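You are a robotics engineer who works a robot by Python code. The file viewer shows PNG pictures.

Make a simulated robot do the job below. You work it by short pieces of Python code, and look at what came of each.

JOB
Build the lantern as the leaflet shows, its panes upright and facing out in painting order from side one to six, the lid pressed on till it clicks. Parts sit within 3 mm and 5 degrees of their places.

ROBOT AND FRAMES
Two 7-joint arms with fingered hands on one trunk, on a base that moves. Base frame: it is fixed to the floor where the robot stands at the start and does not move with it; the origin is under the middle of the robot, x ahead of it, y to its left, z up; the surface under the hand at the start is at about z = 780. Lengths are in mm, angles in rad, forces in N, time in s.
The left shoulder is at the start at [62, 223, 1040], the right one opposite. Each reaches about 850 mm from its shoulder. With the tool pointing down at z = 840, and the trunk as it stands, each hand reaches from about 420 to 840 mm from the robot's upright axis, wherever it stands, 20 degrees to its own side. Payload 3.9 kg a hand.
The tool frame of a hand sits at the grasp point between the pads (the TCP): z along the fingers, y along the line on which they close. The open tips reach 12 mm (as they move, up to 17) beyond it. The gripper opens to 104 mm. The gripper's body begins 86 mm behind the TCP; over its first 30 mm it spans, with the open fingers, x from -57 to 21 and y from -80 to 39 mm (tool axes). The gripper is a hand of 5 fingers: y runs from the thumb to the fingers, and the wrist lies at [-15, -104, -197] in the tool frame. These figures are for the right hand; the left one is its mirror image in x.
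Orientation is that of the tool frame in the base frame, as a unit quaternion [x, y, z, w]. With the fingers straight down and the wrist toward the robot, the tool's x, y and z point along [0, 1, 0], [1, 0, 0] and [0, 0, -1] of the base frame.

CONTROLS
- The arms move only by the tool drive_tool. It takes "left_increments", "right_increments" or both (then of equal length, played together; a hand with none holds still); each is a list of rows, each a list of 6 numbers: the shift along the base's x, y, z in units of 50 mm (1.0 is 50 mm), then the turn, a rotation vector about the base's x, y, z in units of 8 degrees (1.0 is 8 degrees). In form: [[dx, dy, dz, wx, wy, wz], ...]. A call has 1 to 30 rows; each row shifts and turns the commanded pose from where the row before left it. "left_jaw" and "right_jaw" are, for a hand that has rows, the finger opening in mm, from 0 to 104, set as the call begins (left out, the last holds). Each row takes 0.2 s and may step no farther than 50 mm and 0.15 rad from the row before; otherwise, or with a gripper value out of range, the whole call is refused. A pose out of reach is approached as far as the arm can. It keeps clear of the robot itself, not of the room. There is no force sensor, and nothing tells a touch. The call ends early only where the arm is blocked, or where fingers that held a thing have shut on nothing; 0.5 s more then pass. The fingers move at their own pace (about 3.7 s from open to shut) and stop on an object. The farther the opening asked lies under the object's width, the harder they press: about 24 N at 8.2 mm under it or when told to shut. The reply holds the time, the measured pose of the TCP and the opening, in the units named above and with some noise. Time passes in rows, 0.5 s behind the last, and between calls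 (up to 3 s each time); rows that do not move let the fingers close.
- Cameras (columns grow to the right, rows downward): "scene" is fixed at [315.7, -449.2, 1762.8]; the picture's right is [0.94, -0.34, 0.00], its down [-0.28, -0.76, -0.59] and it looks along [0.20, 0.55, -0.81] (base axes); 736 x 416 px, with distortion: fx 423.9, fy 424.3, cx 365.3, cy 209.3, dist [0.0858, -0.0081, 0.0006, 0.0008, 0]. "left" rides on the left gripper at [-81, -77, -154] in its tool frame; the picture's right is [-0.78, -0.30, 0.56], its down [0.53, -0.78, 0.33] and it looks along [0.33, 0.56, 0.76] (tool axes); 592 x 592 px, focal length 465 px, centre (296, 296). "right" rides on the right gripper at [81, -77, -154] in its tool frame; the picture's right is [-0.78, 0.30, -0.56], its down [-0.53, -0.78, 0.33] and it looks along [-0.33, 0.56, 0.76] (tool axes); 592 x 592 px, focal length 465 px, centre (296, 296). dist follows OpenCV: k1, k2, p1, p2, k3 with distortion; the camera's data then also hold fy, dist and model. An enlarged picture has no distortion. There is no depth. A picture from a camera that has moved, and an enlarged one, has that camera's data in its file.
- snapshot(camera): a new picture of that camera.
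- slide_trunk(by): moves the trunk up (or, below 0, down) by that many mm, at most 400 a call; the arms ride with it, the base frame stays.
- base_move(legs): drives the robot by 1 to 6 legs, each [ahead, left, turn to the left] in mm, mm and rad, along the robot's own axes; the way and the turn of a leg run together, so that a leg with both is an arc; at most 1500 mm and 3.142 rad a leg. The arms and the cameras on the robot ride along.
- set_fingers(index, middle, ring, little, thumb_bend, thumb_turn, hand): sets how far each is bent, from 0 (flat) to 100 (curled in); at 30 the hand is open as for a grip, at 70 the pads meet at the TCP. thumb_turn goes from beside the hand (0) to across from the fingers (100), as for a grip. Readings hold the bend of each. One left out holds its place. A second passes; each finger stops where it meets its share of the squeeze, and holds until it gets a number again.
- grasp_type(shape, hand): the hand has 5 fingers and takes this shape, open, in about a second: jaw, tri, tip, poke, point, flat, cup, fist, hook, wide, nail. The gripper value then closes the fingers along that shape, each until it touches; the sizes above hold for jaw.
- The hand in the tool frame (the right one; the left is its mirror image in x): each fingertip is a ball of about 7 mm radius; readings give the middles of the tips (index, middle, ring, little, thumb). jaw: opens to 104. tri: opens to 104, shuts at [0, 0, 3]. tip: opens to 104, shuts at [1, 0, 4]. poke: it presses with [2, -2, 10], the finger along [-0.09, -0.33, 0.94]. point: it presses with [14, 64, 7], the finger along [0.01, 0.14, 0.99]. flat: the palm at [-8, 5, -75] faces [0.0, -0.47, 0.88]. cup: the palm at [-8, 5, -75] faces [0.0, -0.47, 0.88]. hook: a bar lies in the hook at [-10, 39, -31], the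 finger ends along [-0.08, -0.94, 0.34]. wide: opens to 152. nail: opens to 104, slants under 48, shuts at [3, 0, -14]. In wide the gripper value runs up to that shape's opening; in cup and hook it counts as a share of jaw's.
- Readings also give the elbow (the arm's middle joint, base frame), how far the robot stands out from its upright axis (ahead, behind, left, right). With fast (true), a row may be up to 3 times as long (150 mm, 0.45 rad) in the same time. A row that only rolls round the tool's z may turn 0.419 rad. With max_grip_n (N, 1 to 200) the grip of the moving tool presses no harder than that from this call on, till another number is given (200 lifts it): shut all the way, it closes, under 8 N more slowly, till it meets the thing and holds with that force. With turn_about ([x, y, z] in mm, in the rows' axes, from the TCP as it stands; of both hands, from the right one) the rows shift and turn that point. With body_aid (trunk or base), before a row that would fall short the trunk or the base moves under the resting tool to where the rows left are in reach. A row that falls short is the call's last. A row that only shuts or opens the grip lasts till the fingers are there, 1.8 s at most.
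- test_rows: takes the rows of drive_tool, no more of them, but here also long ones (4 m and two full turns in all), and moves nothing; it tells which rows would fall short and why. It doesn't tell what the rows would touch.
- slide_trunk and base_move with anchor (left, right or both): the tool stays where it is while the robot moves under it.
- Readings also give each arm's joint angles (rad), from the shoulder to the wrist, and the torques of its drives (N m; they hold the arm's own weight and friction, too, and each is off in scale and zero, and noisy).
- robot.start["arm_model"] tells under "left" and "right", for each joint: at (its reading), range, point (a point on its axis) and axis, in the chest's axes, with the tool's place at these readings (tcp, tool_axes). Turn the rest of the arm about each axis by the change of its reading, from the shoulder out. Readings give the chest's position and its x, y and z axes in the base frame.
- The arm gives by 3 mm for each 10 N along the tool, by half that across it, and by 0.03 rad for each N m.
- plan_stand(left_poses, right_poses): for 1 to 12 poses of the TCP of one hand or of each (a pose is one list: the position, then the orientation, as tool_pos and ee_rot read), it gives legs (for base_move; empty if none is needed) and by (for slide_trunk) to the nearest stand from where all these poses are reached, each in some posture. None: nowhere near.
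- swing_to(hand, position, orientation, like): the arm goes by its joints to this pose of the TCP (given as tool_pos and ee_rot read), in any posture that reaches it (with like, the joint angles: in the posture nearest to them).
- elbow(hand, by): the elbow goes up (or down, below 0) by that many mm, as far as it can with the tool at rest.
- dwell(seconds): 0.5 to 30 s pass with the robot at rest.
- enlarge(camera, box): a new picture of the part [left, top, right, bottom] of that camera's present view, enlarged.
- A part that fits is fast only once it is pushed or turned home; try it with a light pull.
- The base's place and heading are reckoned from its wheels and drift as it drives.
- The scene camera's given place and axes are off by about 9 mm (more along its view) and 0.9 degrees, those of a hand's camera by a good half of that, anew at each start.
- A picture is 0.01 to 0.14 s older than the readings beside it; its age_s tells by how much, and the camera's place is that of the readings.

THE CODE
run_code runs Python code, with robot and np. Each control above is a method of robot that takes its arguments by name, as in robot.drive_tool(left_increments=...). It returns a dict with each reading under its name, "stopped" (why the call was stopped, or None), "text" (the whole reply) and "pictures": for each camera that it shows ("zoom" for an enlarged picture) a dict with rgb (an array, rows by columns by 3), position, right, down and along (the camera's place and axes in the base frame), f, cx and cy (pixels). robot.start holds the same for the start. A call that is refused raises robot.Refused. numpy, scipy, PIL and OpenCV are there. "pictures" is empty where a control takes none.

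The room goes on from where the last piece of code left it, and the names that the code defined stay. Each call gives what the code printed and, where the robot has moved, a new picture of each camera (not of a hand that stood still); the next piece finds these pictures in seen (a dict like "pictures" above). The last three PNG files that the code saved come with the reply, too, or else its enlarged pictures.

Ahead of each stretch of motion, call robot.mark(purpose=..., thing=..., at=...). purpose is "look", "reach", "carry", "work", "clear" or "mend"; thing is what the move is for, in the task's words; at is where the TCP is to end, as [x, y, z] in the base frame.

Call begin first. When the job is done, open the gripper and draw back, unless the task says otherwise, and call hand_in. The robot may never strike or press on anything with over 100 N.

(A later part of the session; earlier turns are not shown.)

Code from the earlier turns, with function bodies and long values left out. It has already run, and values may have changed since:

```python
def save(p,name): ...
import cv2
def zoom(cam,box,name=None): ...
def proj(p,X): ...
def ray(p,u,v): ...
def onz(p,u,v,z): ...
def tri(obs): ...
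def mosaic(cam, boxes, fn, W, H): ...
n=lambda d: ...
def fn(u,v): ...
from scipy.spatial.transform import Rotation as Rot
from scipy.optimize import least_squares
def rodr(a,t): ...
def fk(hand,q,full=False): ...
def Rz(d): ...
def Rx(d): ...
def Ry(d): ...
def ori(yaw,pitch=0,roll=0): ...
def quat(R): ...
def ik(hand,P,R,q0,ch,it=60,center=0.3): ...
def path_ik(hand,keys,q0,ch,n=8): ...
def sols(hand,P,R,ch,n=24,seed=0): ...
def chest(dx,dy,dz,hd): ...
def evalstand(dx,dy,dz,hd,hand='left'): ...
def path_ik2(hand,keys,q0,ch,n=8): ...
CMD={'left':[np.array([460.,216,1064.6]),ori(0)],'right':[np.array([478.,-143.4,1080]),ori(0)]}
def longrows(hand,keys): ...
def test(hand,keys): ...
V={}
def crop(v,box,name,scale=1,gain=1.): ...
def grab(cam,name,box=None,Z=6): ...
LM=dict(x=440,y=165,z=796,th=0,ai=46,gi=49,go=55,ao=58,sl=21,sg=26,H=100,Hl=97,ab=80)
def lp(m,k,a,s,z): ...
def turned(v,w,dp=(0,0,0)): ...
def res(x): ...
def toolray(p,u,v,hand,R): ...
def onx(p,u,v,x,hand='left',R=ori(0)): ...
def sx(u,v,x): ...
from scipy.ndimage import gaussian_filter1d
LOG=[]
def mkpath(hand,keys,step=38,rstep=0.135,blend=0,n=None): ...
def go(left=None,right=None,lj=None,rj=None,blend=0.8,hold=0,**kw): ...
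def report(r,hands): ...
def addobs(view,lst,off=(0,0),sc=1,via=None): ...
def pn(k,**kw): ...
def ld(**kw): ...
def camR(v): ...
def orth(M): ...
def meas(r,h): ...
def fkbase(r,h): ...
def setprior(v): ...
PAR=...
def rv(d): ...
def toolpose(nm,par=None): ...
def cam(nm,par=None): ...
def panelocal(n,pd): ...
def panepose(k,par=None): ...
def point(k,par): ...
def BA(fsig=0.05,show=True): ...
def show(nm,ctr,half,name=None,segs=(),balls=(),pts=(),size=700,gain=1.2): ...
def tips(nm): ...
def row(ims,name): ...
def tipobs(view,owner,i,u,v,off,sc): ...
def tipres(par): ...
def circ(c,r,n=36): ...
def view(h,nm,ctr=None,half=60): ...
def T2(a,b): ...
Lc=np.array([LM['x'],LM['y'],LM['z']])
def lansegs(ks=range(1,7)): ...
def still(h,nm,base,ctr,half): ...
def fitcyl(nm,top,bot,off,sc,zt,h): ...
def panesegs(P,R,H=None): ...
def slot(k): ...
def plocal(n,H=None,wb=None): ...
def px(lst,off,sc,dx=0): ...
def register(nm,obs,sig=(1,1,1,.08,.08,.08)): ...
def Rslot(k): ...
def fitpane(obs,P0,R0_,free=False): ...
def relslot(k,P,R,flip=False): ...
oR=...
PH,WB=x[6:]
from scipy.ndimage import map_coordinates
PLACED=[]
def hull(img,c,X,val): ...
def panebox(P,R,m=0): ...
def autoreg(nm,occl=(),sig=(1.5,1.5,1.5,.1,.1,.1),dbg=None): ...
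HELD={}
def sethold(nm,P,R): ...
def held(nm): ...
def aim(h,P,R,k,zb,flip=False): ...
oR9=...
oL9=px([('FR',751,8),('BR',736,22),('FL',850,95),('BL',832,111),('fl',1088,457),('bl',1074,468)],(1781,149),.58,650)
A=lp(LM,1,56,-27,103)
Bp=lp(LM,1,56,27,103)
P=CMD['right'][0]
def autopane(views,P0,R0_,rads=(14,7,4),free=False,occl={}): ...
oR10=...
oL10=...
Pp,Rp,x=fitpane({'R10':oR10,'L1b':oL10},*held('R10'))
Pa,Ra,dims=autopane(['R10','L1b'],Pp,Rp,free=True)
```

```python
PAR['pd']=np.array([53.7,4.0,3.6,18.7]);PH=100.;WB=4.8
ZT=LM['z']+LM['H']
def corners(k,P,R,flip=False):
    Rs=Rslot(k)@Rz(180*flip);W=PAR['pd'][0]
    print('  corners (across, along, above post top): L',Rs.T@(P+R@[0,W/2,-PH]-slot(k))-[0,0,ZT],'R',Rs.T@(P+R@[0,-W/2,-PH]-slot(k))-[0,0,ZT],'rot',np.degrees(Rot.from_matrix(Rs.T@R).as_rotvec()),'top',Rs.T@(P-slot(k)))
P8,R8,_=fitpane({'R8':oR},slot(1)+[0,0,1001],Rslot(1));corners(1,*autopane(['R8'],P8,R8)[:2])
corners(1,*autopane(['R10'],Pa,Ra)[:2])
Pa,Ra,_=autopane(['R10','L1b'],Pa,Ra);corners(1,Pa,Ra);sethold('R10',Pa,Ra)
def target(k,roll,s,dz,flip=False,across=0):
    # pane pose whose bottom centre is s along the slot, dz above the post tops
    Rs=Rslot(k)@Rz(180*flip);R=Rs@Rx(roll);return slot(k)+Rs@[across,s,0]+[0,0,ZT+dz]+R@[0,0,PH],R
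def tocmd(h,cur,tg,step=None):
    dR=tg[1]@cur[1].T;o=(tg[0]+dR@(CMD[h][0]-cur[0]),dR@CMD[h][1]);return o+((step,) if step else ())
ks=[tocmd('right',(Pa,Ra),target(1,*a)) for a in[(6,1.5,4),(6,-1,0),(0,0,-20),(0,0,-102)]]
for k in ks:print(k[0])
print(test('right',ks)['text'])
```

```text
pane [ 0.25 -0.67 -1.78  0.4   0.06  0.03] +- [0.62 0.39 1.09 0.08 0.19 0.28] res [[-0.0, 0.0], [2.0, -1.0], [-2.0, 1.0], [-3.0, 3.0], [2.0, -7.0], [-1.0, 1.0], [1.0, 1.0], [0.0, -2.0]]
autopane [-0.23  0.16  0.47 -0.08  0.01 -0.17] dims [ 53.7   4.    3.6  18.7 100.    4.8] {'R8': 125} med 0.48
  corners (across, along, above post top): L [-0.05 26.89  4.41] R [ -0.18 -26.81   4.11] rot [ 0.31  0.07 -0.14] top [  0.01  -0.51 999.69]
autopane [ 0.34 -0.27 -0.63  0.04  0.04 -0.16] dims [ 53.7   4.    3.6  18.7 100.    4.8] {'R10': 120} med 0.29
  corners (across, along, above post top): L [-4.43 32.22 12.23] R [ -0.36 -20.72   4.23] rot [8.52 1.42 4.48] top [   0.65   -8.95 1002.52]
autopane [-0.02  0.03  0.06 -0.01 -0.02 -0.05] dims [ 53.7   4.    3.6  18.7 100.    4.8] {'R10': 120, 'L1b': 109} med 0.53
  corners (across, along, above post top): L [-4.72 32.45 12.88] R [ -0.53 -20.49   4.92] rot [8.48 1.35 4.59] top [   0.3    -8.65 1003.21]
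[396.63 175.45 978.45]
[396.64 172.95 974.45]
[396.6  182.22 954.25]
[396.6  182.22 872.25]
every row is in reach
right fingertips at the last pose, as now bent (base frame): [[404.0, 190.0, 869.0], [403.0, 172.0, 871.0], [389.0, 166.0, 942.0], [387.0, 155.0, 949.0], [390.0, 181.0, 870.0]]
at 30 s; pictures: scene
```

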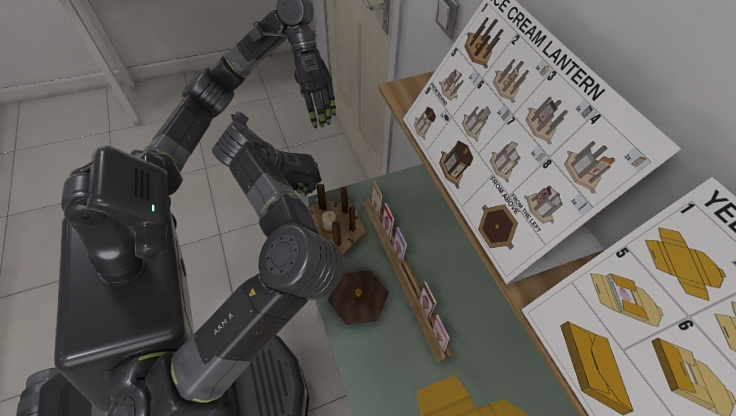

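```python
NV=[10]
def measure(h,k,other=None,flip=False,pic=True,rads=(14,7,4),scene=False):
    NV[0]+=1;nm='V%d'%NV[0];P=CMD[h][0]
    view(h,nm,[P-[0,0,60],Lc+[0,0,50]],80);autoreg(nm,[panebox(*held(nm),4)]);vs=[nm]
    print(' if not slipped:');corners(k,*held(nm),flip)
    if other:
        still(other[0],'O',other[1],P-[0,0,55],75);PAR['vO']=PAR['v'+other[1]].copy();autoreg('O',[panebox(*held(nm),4)],sig=(.5,.5,.5,.05,.05,.05));vs.append('O')
    if scene: view('scene','Sb',P-[0,0,60],75);vs.append('Sb')
    Pa,Ra,_=autopane(vs,*held(nm),rads=rads);corners(k,Pa,Ra,flip);sethold(nm,Pa,Ra)
    for old in [n for n in V if n[0]=='V' and int(n[1:])<NV[0]-3]: V.pop(old);PAR.pop('v'+old,None)
    if pic:
        sg=panesegs(Pa,Ra);c=slot(k)+[0,0,ZT]
        row([show(n,(c+Pa)/2 if i==0 else c+[0,0,12],52 if i==0 else 42,segs=sg,size=560,gain=1.7 if n=='Sb' else 1.2) for i,n in enumerate(vs)],'a.png')
    return Pa,Ra
def report(r,hands):
    for h in hands:
        Rm=Rot.from_quat(r[h+'_ee_rot']).as_matrix()
        print('t',r['time'],'stopped:',r['stopped'],h,'cmd',CMD[h][0],'meas-cmd',np.array(r[h+'_tool_pos'])-CMD[h][0],'rot err',np.degrees(Rot.from_matrix(Rm@CMD[h][1].T).as_rotvec()),'gap',r[h+'_finger_gap'],'chest',r['chest position'])
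        t=r[h+'_fingertips'];print('  tips',t[0],t[1],t[4],'q',r[h+'_joint angles'],'tau',r[h+'_joint torques'])
r=go(right=[tocmd('right',(Pa,Ra),target(1,6,1.5,4.5),4)])
Pa,Ra=measure('right',1,('left','L1'))
```

```text
t 31.1 stopped: None right cmd [396.63 175.45 978.95] meas-cmd [ 0.57 -0.25  1.25] rot err [-0.24  0.06  0.14] gap 0.0 chest [24.5, 2.5, 1046.0]
  tips [8.2, 5.6, 4.3] [-10.3, 5.9, 3.9] [0.0, -8.2, 3.7] q [2.339, -0.234, -1.597, 1.588, -1.658, 1.63, -1.283] tau [11.39, 6.4, 6.17, -2.81, -0.73, 0.39, -0.05]
V11 autoreg [-0.66  0.55  0.31  0.   -0.02  0.06  0.14] n 161 med 0.2008354729753794 tool [396.18 176.16 980.29]
 if not slipped:
  corners (across, along, above post top): L [-0.25 29.41  7.21] R [  0.02 -24.02   1.89] rot [5.68 0.05 0.29] top [  0.01  -7.21 999.49]
O autoreg [-1.    1.32 -0.14  0.    0.06  0.12 -1.07] n 173 med 0.924208206695079 tool [ 479.26  381.37 1029.66]
autopane [-0.9   1.36  1.52 -0.15 -0.8  -1.65] dims [ 53.7   4.    3.6  18.7 100.    4.8] {'V11': 95, 'O': 38} med 1.12
  corners (across, along, above post top): L [ 1.02 30.49  8.64] R [ -0.25 -22.94   3.46] rot [ 5.53 -0.66 -1.39] top [  -0.88   -5.85 1001.01]
V11 None off (867, 1730) scale 0.4
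O None off (2040, 425) scale 0.86
at 31 s; pictures: scene, right, a.png
```

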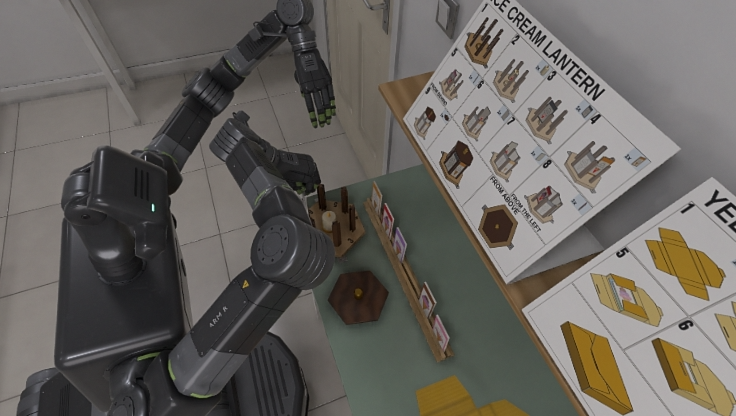

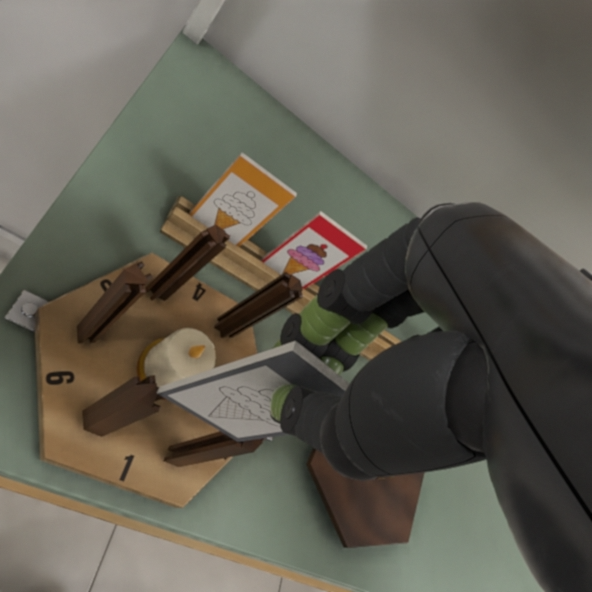

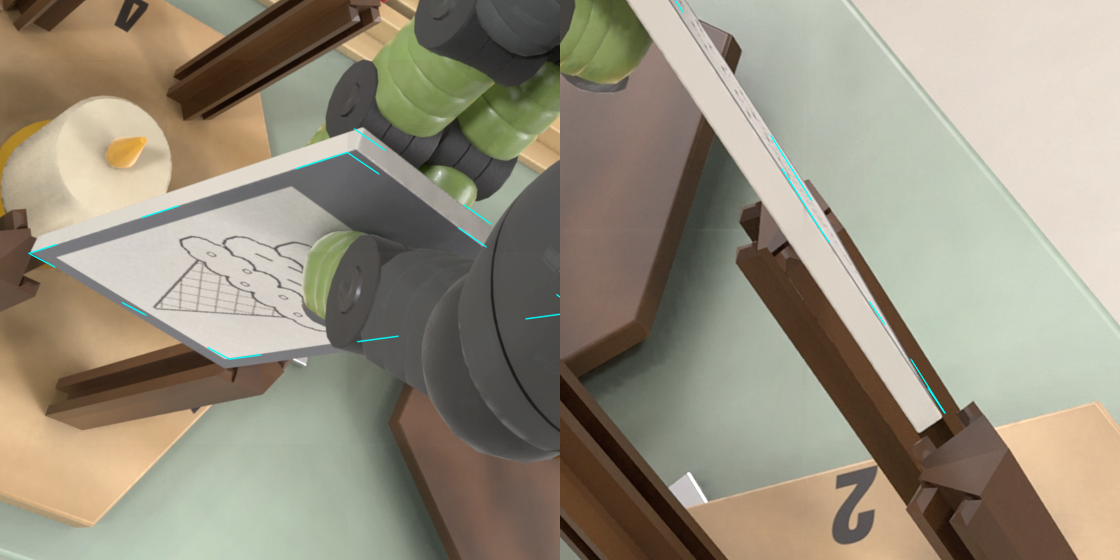

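```python
nm='V11'
row([show(nm,CMD['right'][0]-[0,0,35],50,size=900),show('O',CMD['right'][0]-[0,0,35],70,size=900)],'a.png')
Pa,Ra,_=autopane([nm],Pa,Ra@Rz(-2),rads=(20,14,10,7,4));corners(1,Pa,Ra)
Pa,Ra,_=autopane([nm,'O'],Pa,Ra,rads=(10,7,4));corners(1,Pa,Ra)
```

```text
V11 None off (855, 1747) scale 0.69
O None off (1646, -20) scale 0.77
autopane [ 0.91 -2.23 -2.07  0.83  0.81 -0.61] dims [ 53.7   4.    3.6  18.7 100.    4.8] {'V11': 120} med 0.26
  corners (across, along, above post top): L [ 1.82 29.7   7.12] R [ -1.89 -23.54   1.14] rot [ 6.4   0.25 -3.96] top [  0.02  -8.08 998.94]
autopane [-0.24  0.26  0.49 -0.01 -0.03  0.12] dims [ 53.7   4.    3.6  18.7 100.    4.8] {'V11': 120, 'O': 79} med 0.5
  corners (across, along, above post top): L [ 1.58 29.94  7.6 ] R [ -2.01 -23.3    1.63] rot [ 6.39  0.21 -3.84] top [ -0.22  -7.82 999.42]
at 31 s; pictures: a.png
```

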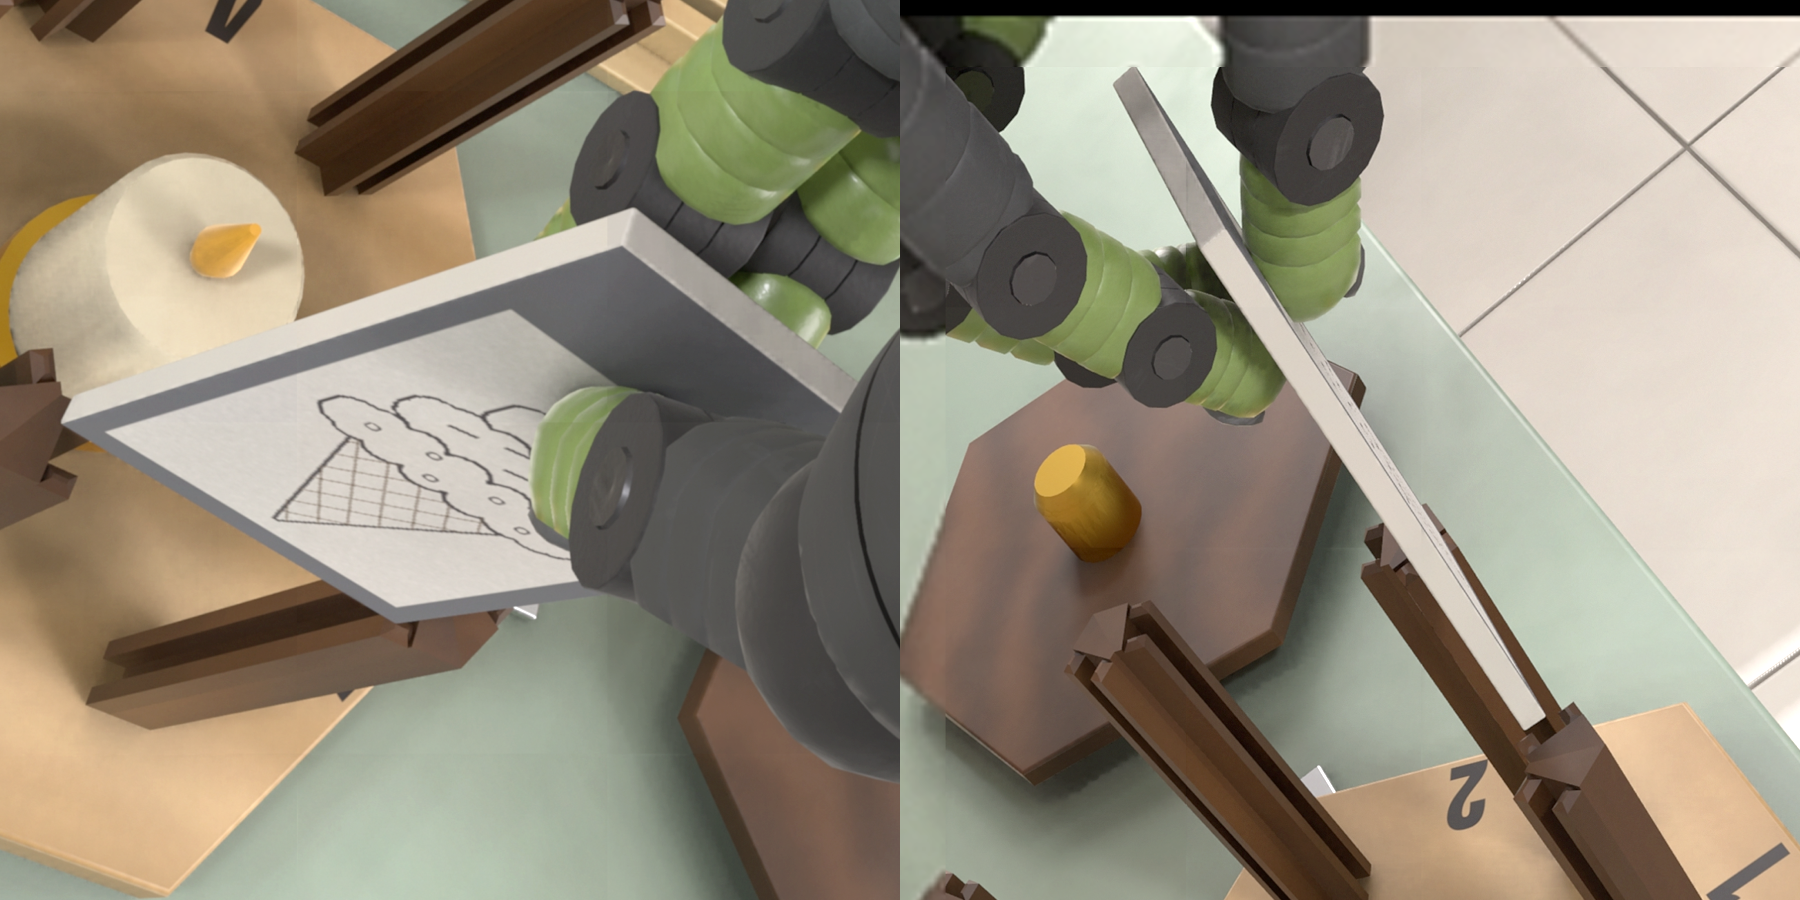

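```python
import io,contextlib,re
_autopane=autopane
def autopane_ms(vs,P,R,rads=(14,7,4),**kw):
    best=None
    for dz,yw,pt in[(0,0,0),(0,2,0),(0,-2,0),(0,0,1.2),(0,0,-1.2),(0,4,0),(0,-4,0),(3,0,0),(0,2,1.5),(0,-2,1.5),(0,2,-1.5),(0,-2,-1.5),(0,0,3),(0,0,-3)]:
        b=io.StringIO()
        with contextlib.redirect_stdout(b): o=_autopane(vs,P+[0,0,dz],R@rv([0,pt,yw]),rads=rads if best is None else (24,14,10,7,4),**kw)
        t=b.getvalue();n=sum(map(int,re.findall(r"': (\d+)",t)));m=float(t.split('med')[1]);sc=n/(1+m)
        if best is None or sc>best[0]:best=(sc,o,t)
        if m<0.62 and int(re.findall(r"': (\d+)",t)[0])>=112:break
    print(best[2],end='');return best[1]
autopane=autopane_ms
sethold('V11',Pa,Ra)
r=go(right=[tocmd('right',(Pa,Ra),target(1,6,1.5,3.8),4)],hold=1)
Pa,Ra=measure('right',1,('left','L1'))
```

```text
t 31.8 stopped: None right cmd [396.53 174.24 978.17] meas-cmd [ 0.27 -0.44  2.53] rot err [-0.19 -0.04 -0.03] gap 0.0 chest [24.6, 2.1, 1046.0]
  tips [8.2, 5.6, 4.3] [-10.3, 5.9, 3.9] [0.0, -8.2, 3.7] q [2.334, -0.213, -1.597, 1.621, -1.681, 1.6, -1.326] tau [12.22, 6.23, 6.67, -2.83, -0.54, 0.4, -0.05]
V12 autoreg [-0.14  0.56  0.    0.06 -0.01  0.05  0.18] n 158 med 0.24093367888215347 tool [396.28 174.63 979.53]
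 if not slipped:
  corners (across, along, above post top): L [ 0.29 27.96  6.65] R [  0.19 -25.44   1.  ] rot [ 6.04  0.01 -0.11] top [  0.24  -9.27 998.7 ]
O autoreg [-0.75  0.84  0.1  -0.    0.06  0.08 -1.07] n 170 med 0.8465768887454266 tool [ 479.51  380.89 1029.91]
autopane [ 0.03 -0.03 -0.04  0.01  0.    0.01] dims [ 53.7   4.    3.6  18.7 100.    4.8] {'V12': 118, 'O': 79} med 0.56
  corners (across, along, above post top): L [ 0.31 27.95  6.62] R [  0.21 -25.45   0.96] rot [ 6.05  0.01 -0.1 ] top [  0.27  -9.29 998.66]
V12 None off (865, 1731) scale 0.41
O None off (2043, 427) scale 0.86
at 32 s; pictures: scene, right, a.png
```

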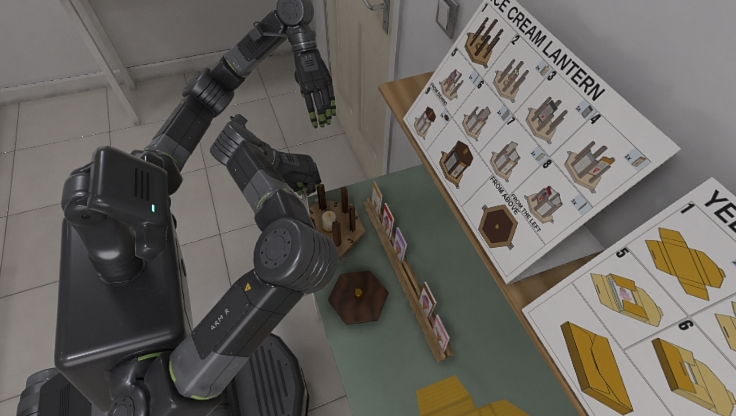

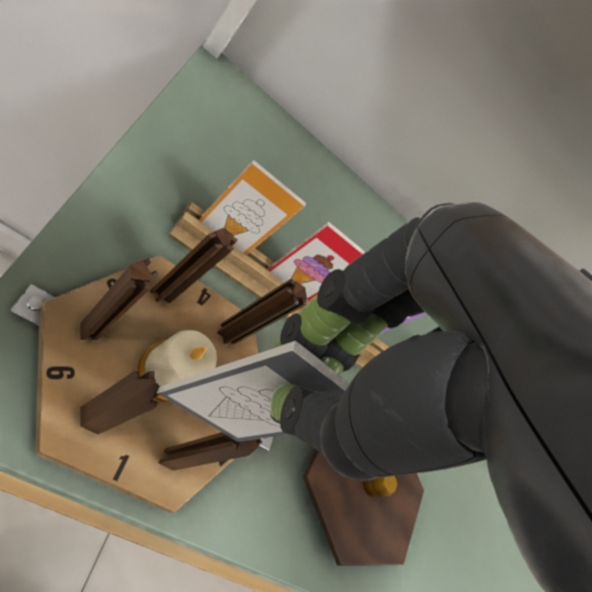

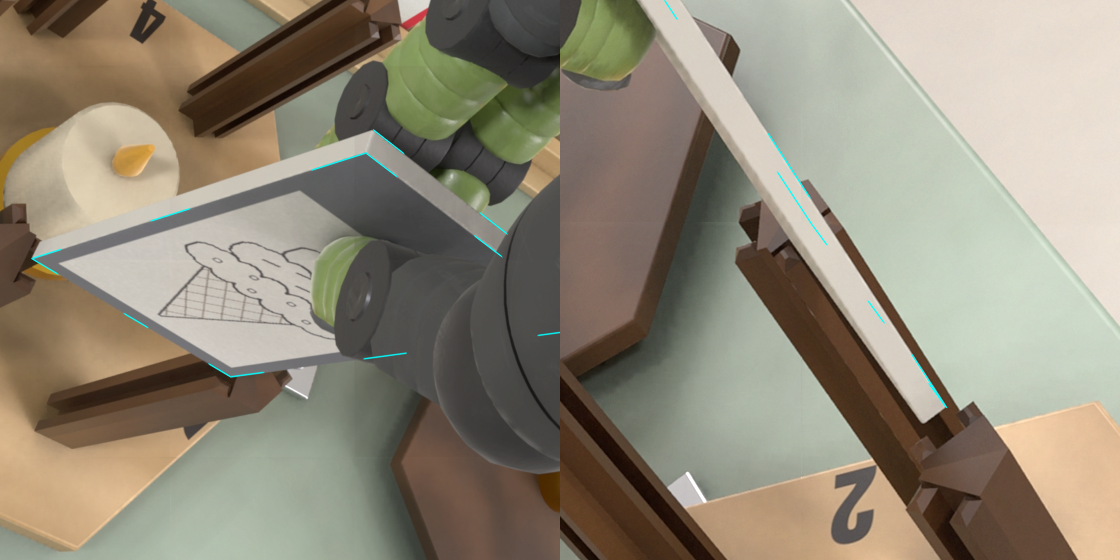

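```python
def play(h,poses,hold=0,**kw):
    rows=longrows(h,[p[:2] for p in poses])+[[0.]*6]*hold
    r=robot.drive_tool(**{h+'_increments':rows},**kw);LOG.append({k:v for k,v in r.items() if k!='pictures'})
    CMD[h]=[np.array(poses[-1][0],float),poses[-1][1].copy()];report(r,[h]);return r
def seq(h,k,cur,lst,flip=False,**kw): return play(h,[tocmd(h,cur,target(k,*a,flip=flip)) for a in lst],**kw)
r=seq('right',1,(Pa,Ra),[(6,1.3,2.3),(6,0.8,0.8),(6,-0.9,0)])
Pa,Ra=measure('right',1,('left','L1'))
```

```text
t 32.7 stopped: None right cmd [396.27 172.17 974.39] meas-cmd [1.13 0.03 2.71] rot err [-0.14 -0.03 -0.21] gap 0.0 chest [24.6, 2.2, 1046.0]
  tips [8.2, 5.6, 4.3] [-10.3, 5.9, 3.9] [0.0, -8.2, 3.7] q [2.33, -0.209, -1.6, 1.635, -1.684, 1.599, -1.316] tau [11.5, 6.25, 6.39, -2.6, -0.65, 0.42, -0.03]
V13 autoreg [-0.61  0.46  0.75  0.06 -0.02  0.01  0.19] n 161 med 0.2422142044944528 tool [396.01 172.89 976.29]
 if not slipped:
  corners (across, along, above post top): L [ 0.08 26.28  3.41] R [ -0.08 -27.12  -2.3 ] rot [ 6.1  -0.01 -0.16] top [ -0.02 -11.05 995.42]
O autoreg [-0.86  1.08  0.11 -0.01  0.06  0.1  -1.1 ] n 172 med 0.9491011813138771 tool [ 479.4   381.14 1029.91]
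autopane [-0.04  0.03  0.07  0.   -0.01 -0.01] dims [ 53.7   4.    3.6  18.7 100.    4.8] {'V13': 118, 'O': 79} med 0.54
  corners (across, along, above post top): L [ 0.06 26.32  3.48] R [ -0.11 -27.08  -2.23] rot [ 6.11 -0.01 -0.18] top [ -0.06 -11.02 995.48]
V13 None off (864, 1716) scale 0.4
O None off (2042, 427) scale 0.86
at 33 s; pictures: scene, right, a.png
```

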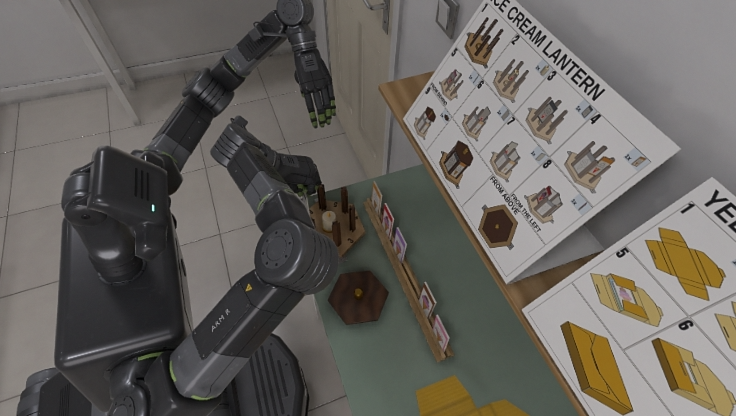

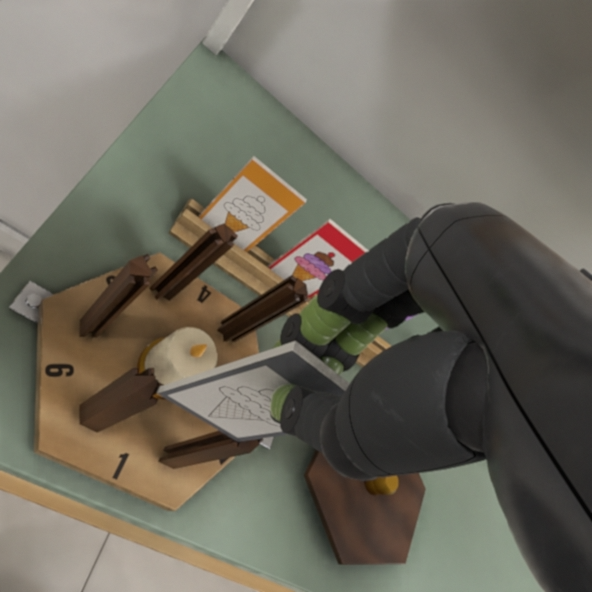

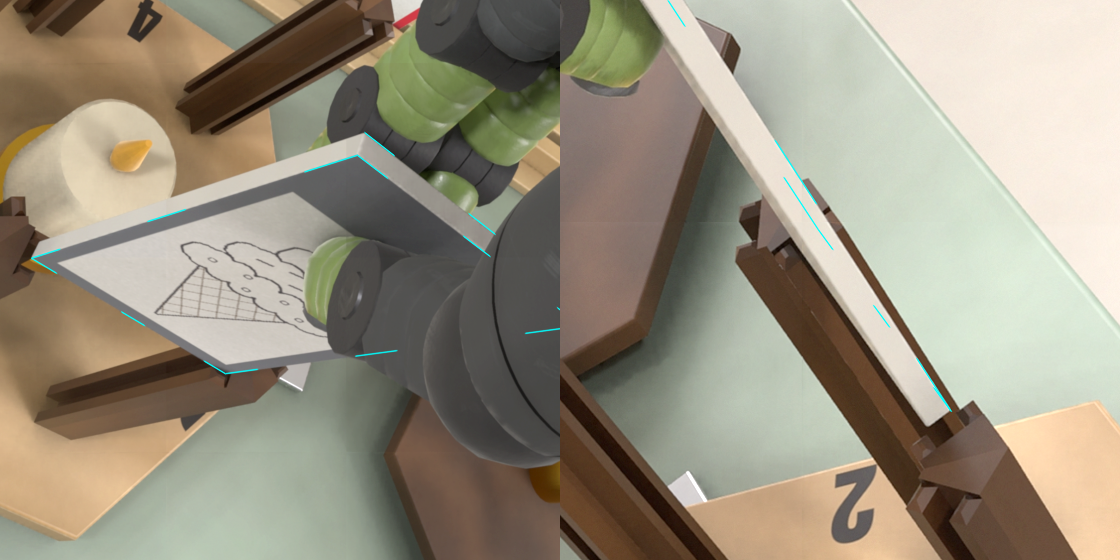

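```python
robot.mark(purpose='carry',thing='grey pane (side one)',at=[396,181,872])
r=seq('right',1,(Pa,Ra),[(5.3,-0.4,-2.5),(4,-0.3,-5.5),(2.4,-0.2,-9),(1,0,-14),(0,0,-20)])
Pa,Ra=measure('right',1,('left','L1'))
```

```text
t 34.2 stopped: None right cmd [396.27 180.9  953.7 ] meas-cmd [ 1.33 -0.2   2.2 ] rot err [ 0.12 -0.01  0.11] gap 0.0 chest [25.2, 3.9, 1047.4]
  tips [8.5, 6.9, 5.0] [-10.3, 5.9, 3.9] [0.6, -7.9, 2.3] q [2.292, -0.298, -1.634, 1.55, -1.7, 1.651, -1.377] tau [11.17, 5.84, 5.91, -2.53, -0.7, 0.38, -0.02]
V14 autoreg [ 0.23 -0.09  0.28 -0.   -0.06  0.09  0.19] n 149 med 0.24014377906603032 tool [396.8  180.79 954.87]
 if not slipped:
  corners (across, along, above post top): L [  0.75  25.91 -20.63] R [  0.97 -27.79 -20.69] rot [ 0.07 -0.03  0.24] top [  0.81  -1.07 974.77]
O autoreg [-0.63  0.85  0.09 -0.    0.03  0.08 -0.82] n 183 med 0.9357379152667261 tool [ 479.63  380.91 1029.9 ]
autopane [ 0.15  0.72 -0.52  0.21  0.49 -1.18] dims [ 53.7   4.    3.6  18.7 100.    4.8] {'V14': 101, 'O': 6} med 0.39
  corners (across, along, above post top): L [  0.6   27.   -21.05] R [ -0.28 -26.7  -21.31] rot [ 0.28  0.46 -0.94] top [  0.96  -0.35 974.25]
V14 None off (919, 1670) scale 0.39
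O None off (2044, 426) scale 0.86
at 34 s; pictures: scene, right, a.png
```

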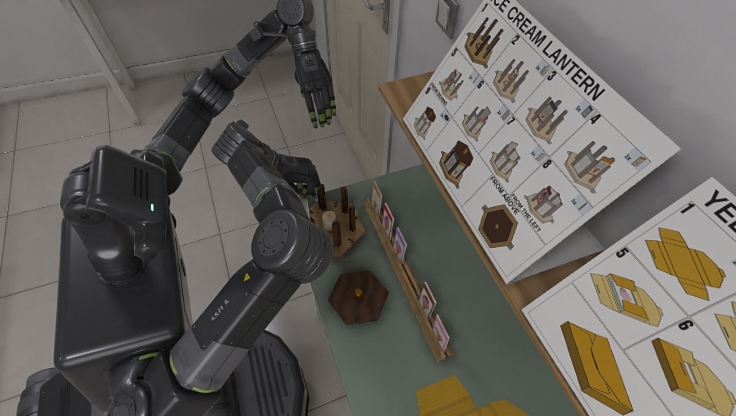

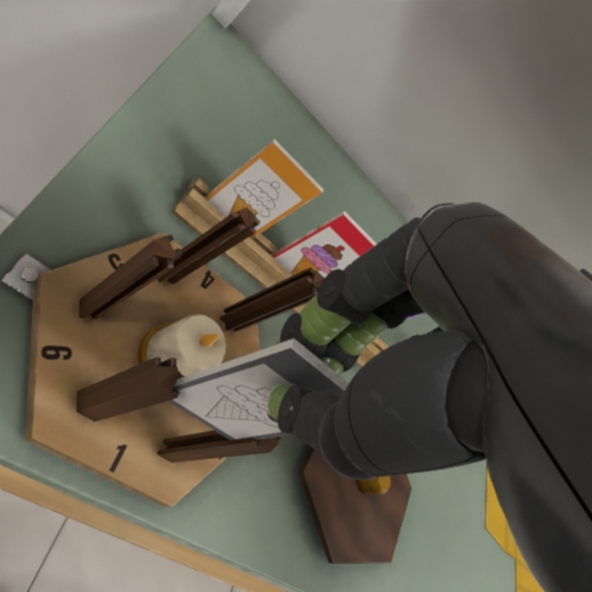

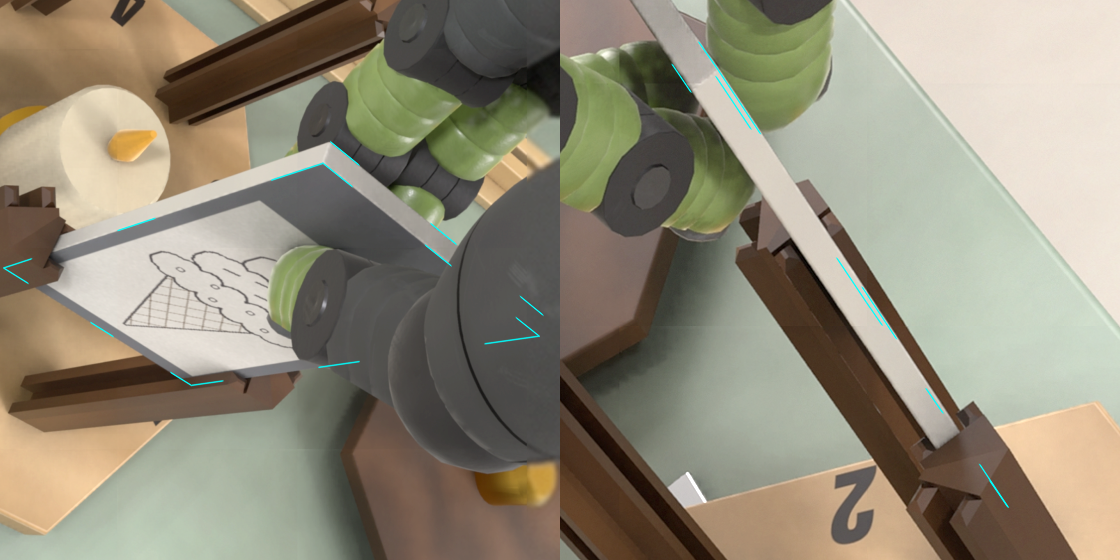

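```python
P=CMD['right'][0]+[-0.6,0.4,0];R=Rz(0.5)@CMD['right'][1]
r=play('right',[(P-[0,0,d],R) for d in(8,22,38,54,67,75,79.5,81.5)])
Pa,Ra=measure('right',1,('left','L1'))
```

```text
t 36.0 stopped: None right cmd [395.67 181.3  872.2 ] meas-cmd [ 0.93 -0.5   1.5 ] rot err [-0.06  0.03  0.17] gap 0.3 chest [24.8, 3.3, 1046.3]
  tips [8.5, 6.9, 5.0] [-8.5, 5.8, 4.4] [0.2, -7.9, 2.3] q [2.018, -0.323, -1.665, 1.607, -1.953, 1.726, -1.302] tau [11.47, 1.99, 7.1, -0.84, -0.44, -0.14, 0.1]
V15 autoreg [-0.36  0.46  0.82  0.02 -0.02  0.03  0.28] n 77 med 0.25637594016742593 tool [395.45 181.57 873.95]
 if not slipped:
  corners (across, along, above post top): L [  -0.93   27.66 -102.  ] R [  -1.32  -26.04 -102.18] rot [ 0.2   0.45 -0.42] top [ -0.34   0.46 893.34]
O autoreg [ 0.46 -0.57 -5.66 -0.44  0.04 -0.04 -3.66] n 131 med 0.7459192022526797 tool [ 480.72  379.48 1024.14]
autopane [-0.95 -1.2   2.45 -0.4  -0.59  0.34] dims [ 53.7   4.    3.6  18.7 100.    4.8] {'V15': 39, 'O': 45} med 0.54
  corners (across, along, above post top): L [ -2.83  25.77 -99.73] R [  0.84 -27.81 -99.56] rot [-0.17 -0.17  3.92] top [ -1.3   -0.73 895.78]
V15 None off (1246, 1464) scale 0.33
O None off (2038, 408) scale 0.85
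at 36 s; pictures: scene, right, a.png
```

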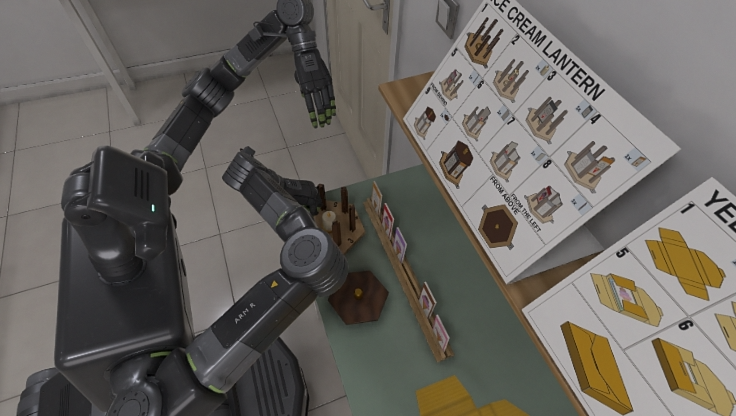

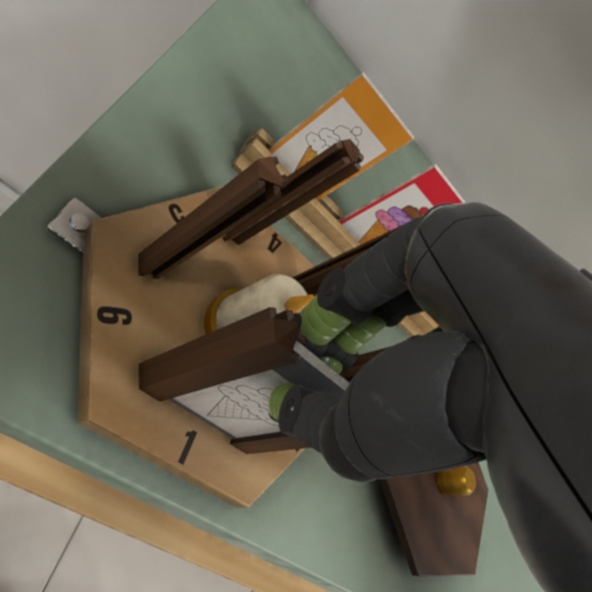

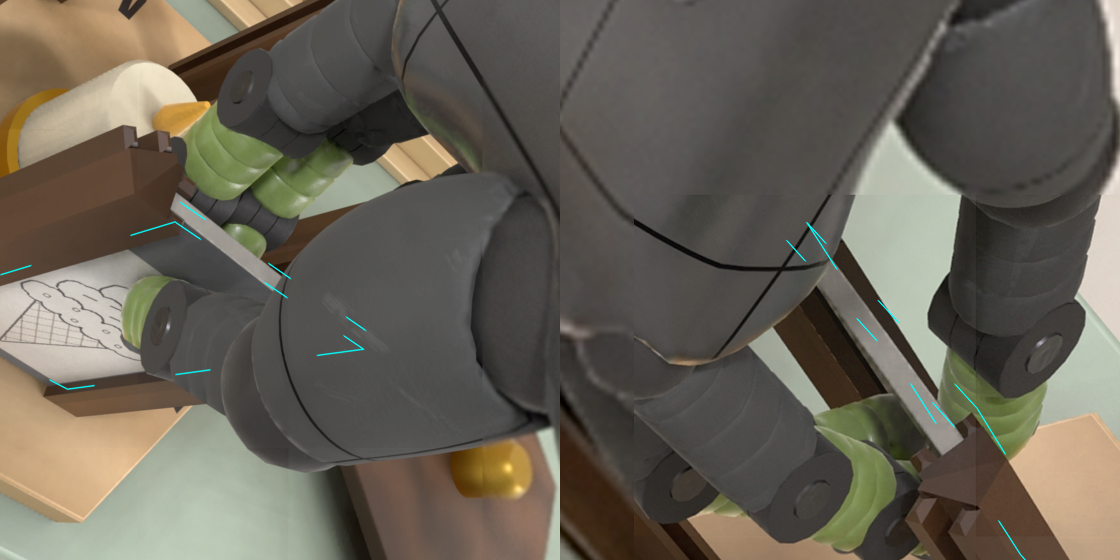

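```python
PLACED[:]=[1]
def test2(L,Rr):
    n=max(len(L),len(Rr));pad=lambda h,k:longrows(h,k)+[[0.]*6]*(n-len(k))
    return robot.test_rows(left_increments=pad('left',L),right_increments=pad('right',Rr))['text'].split('left fingertips')[0]
Rk=[(CMD['right'][0]+[0,0,60],CMD['right'][1]),([430,-100,960],ori(0)),([430,-480,960],ori(0))]
c=tuple(CMD['left'])
def job(k,yaw,sl=None):
    y=PAR['p%d'%k][1];S_=slot(sl or k)
    return [([590,y,930],ori(0)),([590,y,878],ori(0)),([590,y,930],ori(0)),(S_+[0,0,1000],ori(yaw,0,6)),(S_+[0,0,975],ori(yaw)),(S_+[0,0,886],ori(yaw)),(S_+[0,0,930],ori(yaw))]
print(test2([c]*3+job(2,60)+job(3,120),Rk))
print(test2([c]*3+job(2,60)+job(4,-120,5)+job(5,-120),Rk))
ch=(np.array(LOG[-1]['chest position']),np.array(LOG[-1]['chest axes']).T)
qp,e,m=ik('right',[590,-208,930],ori(0),[1.6,.85,-1.4,1.85,.94,-1.3,1.04],ch);print(qp,m)
q0,e,m=ik('right',[430,-100,960],ori(20),LOG[-1]['right_joint angles'],ch);print(q0,m)
for t in np.linspace(0,1,9):
    p,R_,pts,ax=fk('right',q0+(qp-q0)*t,True);print(round(t,2),ch[1]@p+ch[0],'wrist',ch[1]@pts[5]+ch[0],'z',ch[1]@R_[:,2])
```

```text
left hand would fall short: row 11, 13 (row 11: the arm would meet the robot's body; short by 7.0 mm and 0.017 rad; another posture of the arm reaches the last pose; with body_aid the robot looks for a place from which the rows are in reach)

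every row is in reach

[ 1.9   0.84 -1.5   1.76  1.19 -1.34  0.95] 0.6645443339111177
[ 2.14  0.82 -1.55  2.26 -1.76  1.35 -1.99] 0.25758229065950156
0.0 [ 429.98 -100.01  960.01] wrist [ 336.96 -149.86 1157.24] z [-0.  0. -1.]
0.12 [380.47 -13.17 985.99] wrist [ 356.79 -154.98 1157.36] z [-0.37  0.54 -0.75]
0.25 [ 372.63   44.28 1068.32] wrist [ 376.49 -161.32 1156.4 ] z [-0.43  0.89 -0.14]
0.38 [ 425.84   52.81 1158.82] wrist [ 395.94 -168.83 1154.32] z [-0.06  0.89  0.45]
0.5 [ 520.48   12.15 1205.41] wrist [ 415.03 -177.51 1151.13] z [0.53 0.57 0.64]
0.62 [ 612.52  -58.02 1183.23] wrist [ 433.65 -187.31 1146.82] z [0.95 0.13 0.3 ]
0.75 [ 661.5  -129.75 1105.  ] wrist [ 451.67 -198.2  1141.39] z [ 0.94 -0.16 -0.31]
0.88 [ 650.86 -181.76 1007.73] wrist [ 469.   -210.14 1134.86] z [ 0.54 -0.18 -0.82]
1.0 [ 589.97 -208.02  930.01] wrist [ 485.51 -223.08 1127.25] z [ 0.  0. -1.]
at 36 s; pictures: scene
```

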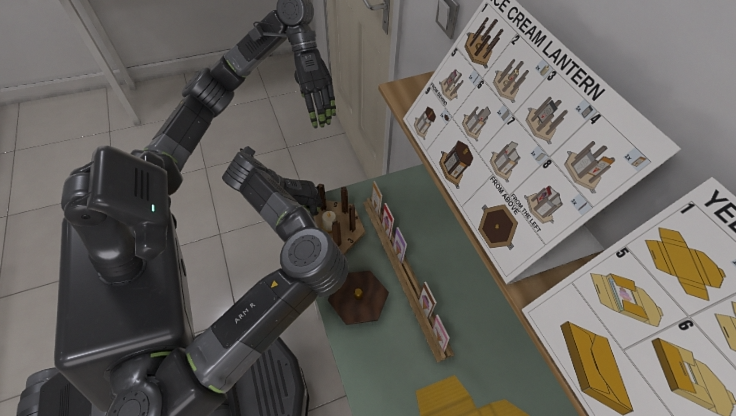

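```python
Rk=[(CMD['right'][0]+[0,0,60],CMD['right'][1]),([440,-100,960],ori(0)),([450,-420,960],ori(0))]
def job(k,yaw,sl=None,roll=0,tilt=6,e=(0,0,0)):
    y=PAR['p%d'%k][1];S_=slot(sl or k);o=lambda t:ori(yaw+e[0],e[1],roll+t+e[2])
    return [([590,y,915],ori(0,0,roll)),([590,y,878],ori(0,0,roll)),([590,y,920],ori(0,0,roll)),(S_+[0,0,1000],o(tilt)),(S_+[0,0,970],o(0)),(S_+[0,0,886],o(0)),(S_+[0,0,930],o(0))]
for roll in(-4,-8):
  for e in((0,0,0),(3,0,0),(0,3,0),(0,-3,0),(0,0,-3),(0,0,3),(3,3,-3),(3,-3,-3)):
    print(roll,e,test2([c]*3+job(2,60)+job(3,120,roll=roll,e=e),Rk)[:170].strip())
```

```text
-4 (0, 0, 0) every row is in reach
-4 (3, 0, 0) every row is in reach
-4 (0, 3, 0) every row is in reach
-4 (0, -3, 0) every row is in reach
-4 (0, 0, -3) every row is in reach
-4 (0, 0, 3) every row is in reach
-4 (3, 3, -3) every row is in reach
-4 (3, -3, -3) every row is in reach
-8 (0, 0, 0) every row is in reach
-8 (3, 0, 0) left hand would fall short: row 16 (row 16: joint 3, 7 at its end (1 is at the shoulder); short by 12.0 mm and 0.017 rad; another posture of the arm reaches the last pose
-8 (0, 3, 0) every row is in reach
-8 (0, -3, 0) every row is in reach
-8 (0, 0, -3) left hand would fall short: row 16 (row 16: joint 3, 7 at its end (1 is at the shoulder); short by 23.0 mm and 0.017 rad; another posture of the arm reaches the last pose
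-8 (0, 0, 3) every row is in reach
-8 (3, 3, -3) left hand would fall short: row 16 (row 16: joint 3, 7 at its end (1 is at the shoulder); short by 43.0 mm and 0.017 rad; another posture of the arm reaches the last pose
-8 (3, -3, -3) left hand would fall short: row 16 (row 16: joint 3, 7 at its end (1 is at the shoulder); short by 42.0 mm and 0.017 rad; another posture of the arm reaches the last pose
at 36 s; pictures: scene
```

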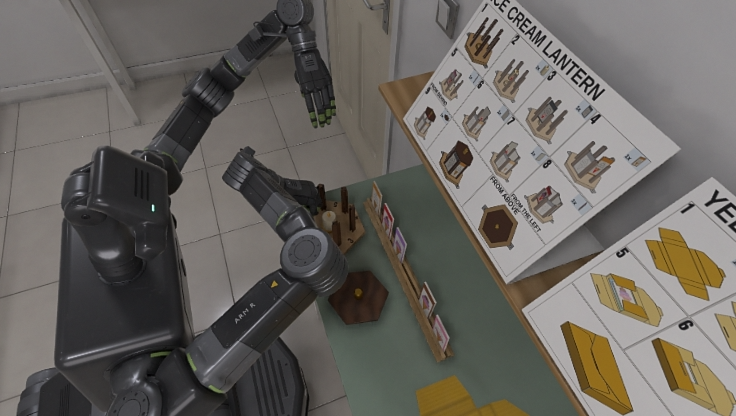

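```python
robot.mark(purpose='clear',thing='grey pane (side one)',at=[396,181,930])
r=go(right=[(CMD['right'][0],None)],rj=18)
r=go(right=[(CMD['right'][0]+[0,0,52],None,22),([410,80,950],ori(0)),([450,-420,960],ori(0),45)])
robot.mark(purpose='reach',thing='orange pane (side two)',at=[590,187,878])
r=robot.grasp_type(shape='tri',hand='left')
r=go(left=[([575,200,935],ori(-3)),([590,187,906],ori(0),22)],lj=30)
view('left','L2',[590,187,860],70);view('scene','Sb',Lc+[30,0,50],120)
row([show('L2',[590,187,870],60,segs=panesegs(*panepose(2)),size=600),show('Sb',Lc+[0,0,60],100,size=600,gain=1.7,segs=panesegs(slot(1)+[0,0,LM['z']+PH],Rslot(1)))],'a.png')
Pa,Ra,_=_autopane(['L2'],*panepose(2));print(Pa,toolpose('L2')[0])
```

```text
t 37.8 stopped: None right cmd [395.67 181.3  872.2 ] meas-cmd [ 1.03 -0.7   1.5 ] rot err [-0.06  0.03  0.17] gap 17.8 chest [24.7, 3.6, 1046.3]
  tips [8.9, 16.2, 4.0] [-8.6, 16.6, 3.9] [0.4, -17.3, 2.1] q [2.016, -0.321, -1.667, 1.609, -1.953, 1.724, -1.302] tau [12.44, 3.48, 6.88, -1.09, -0.59, 0.48, 0.0]
t 42.5 stopped: None right cmd [ 450. -420.  960.] meas-cmd [ 1.1 -1.6  2.9] rot err [0.08 0.08 0.  ] gap 17.8 chest [22.8, -1.0, 1050.2]
  tips [8.9, 16.2, 4.0] [-8.6, 16.6, 3.9] [0.4, -17.3, 2.1] q [1.967, 1.545, -1.395, 2.002, -1.689, 1.347, -2.67] tau [6.35, -2.55, 7.52, -0.36, -0.24, -0.51, 0.02]
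t 47.3 stopped: None left cmd [590. 187. 906.] meas-cmd [0.  0.7 1.5] rot err [-0.08  0.24 -0.16] gap 29.5 chest [25.2, -1.5, 1045.4]
  tips [-8.5, 21.7, 4.2] [9.4, 21.6, 3.8] [0.1, -23.5, 3.4] q [1.655, 0.766, -1.223, 1.777, 1.028, -1.482, 0.939] tau [14.62, 0.85, 6.52, -0.15, -0.47, 0.53, 0.06]
L2 None off (1294, 1569) scale 0.37
Sb None off (1745, 1051) scale 1.31
autopane [ 0.18 -0.44  0.02  0.34 -1.14  0.29] dims [ 53.7   4.    3.6  18.7 100.    4.8] {'L2': 142} med 0.73
[593.74 186.57 884.85] [590.4  187.34 906.88]
at 47 s; pictures: scene, right, left, a.png
```

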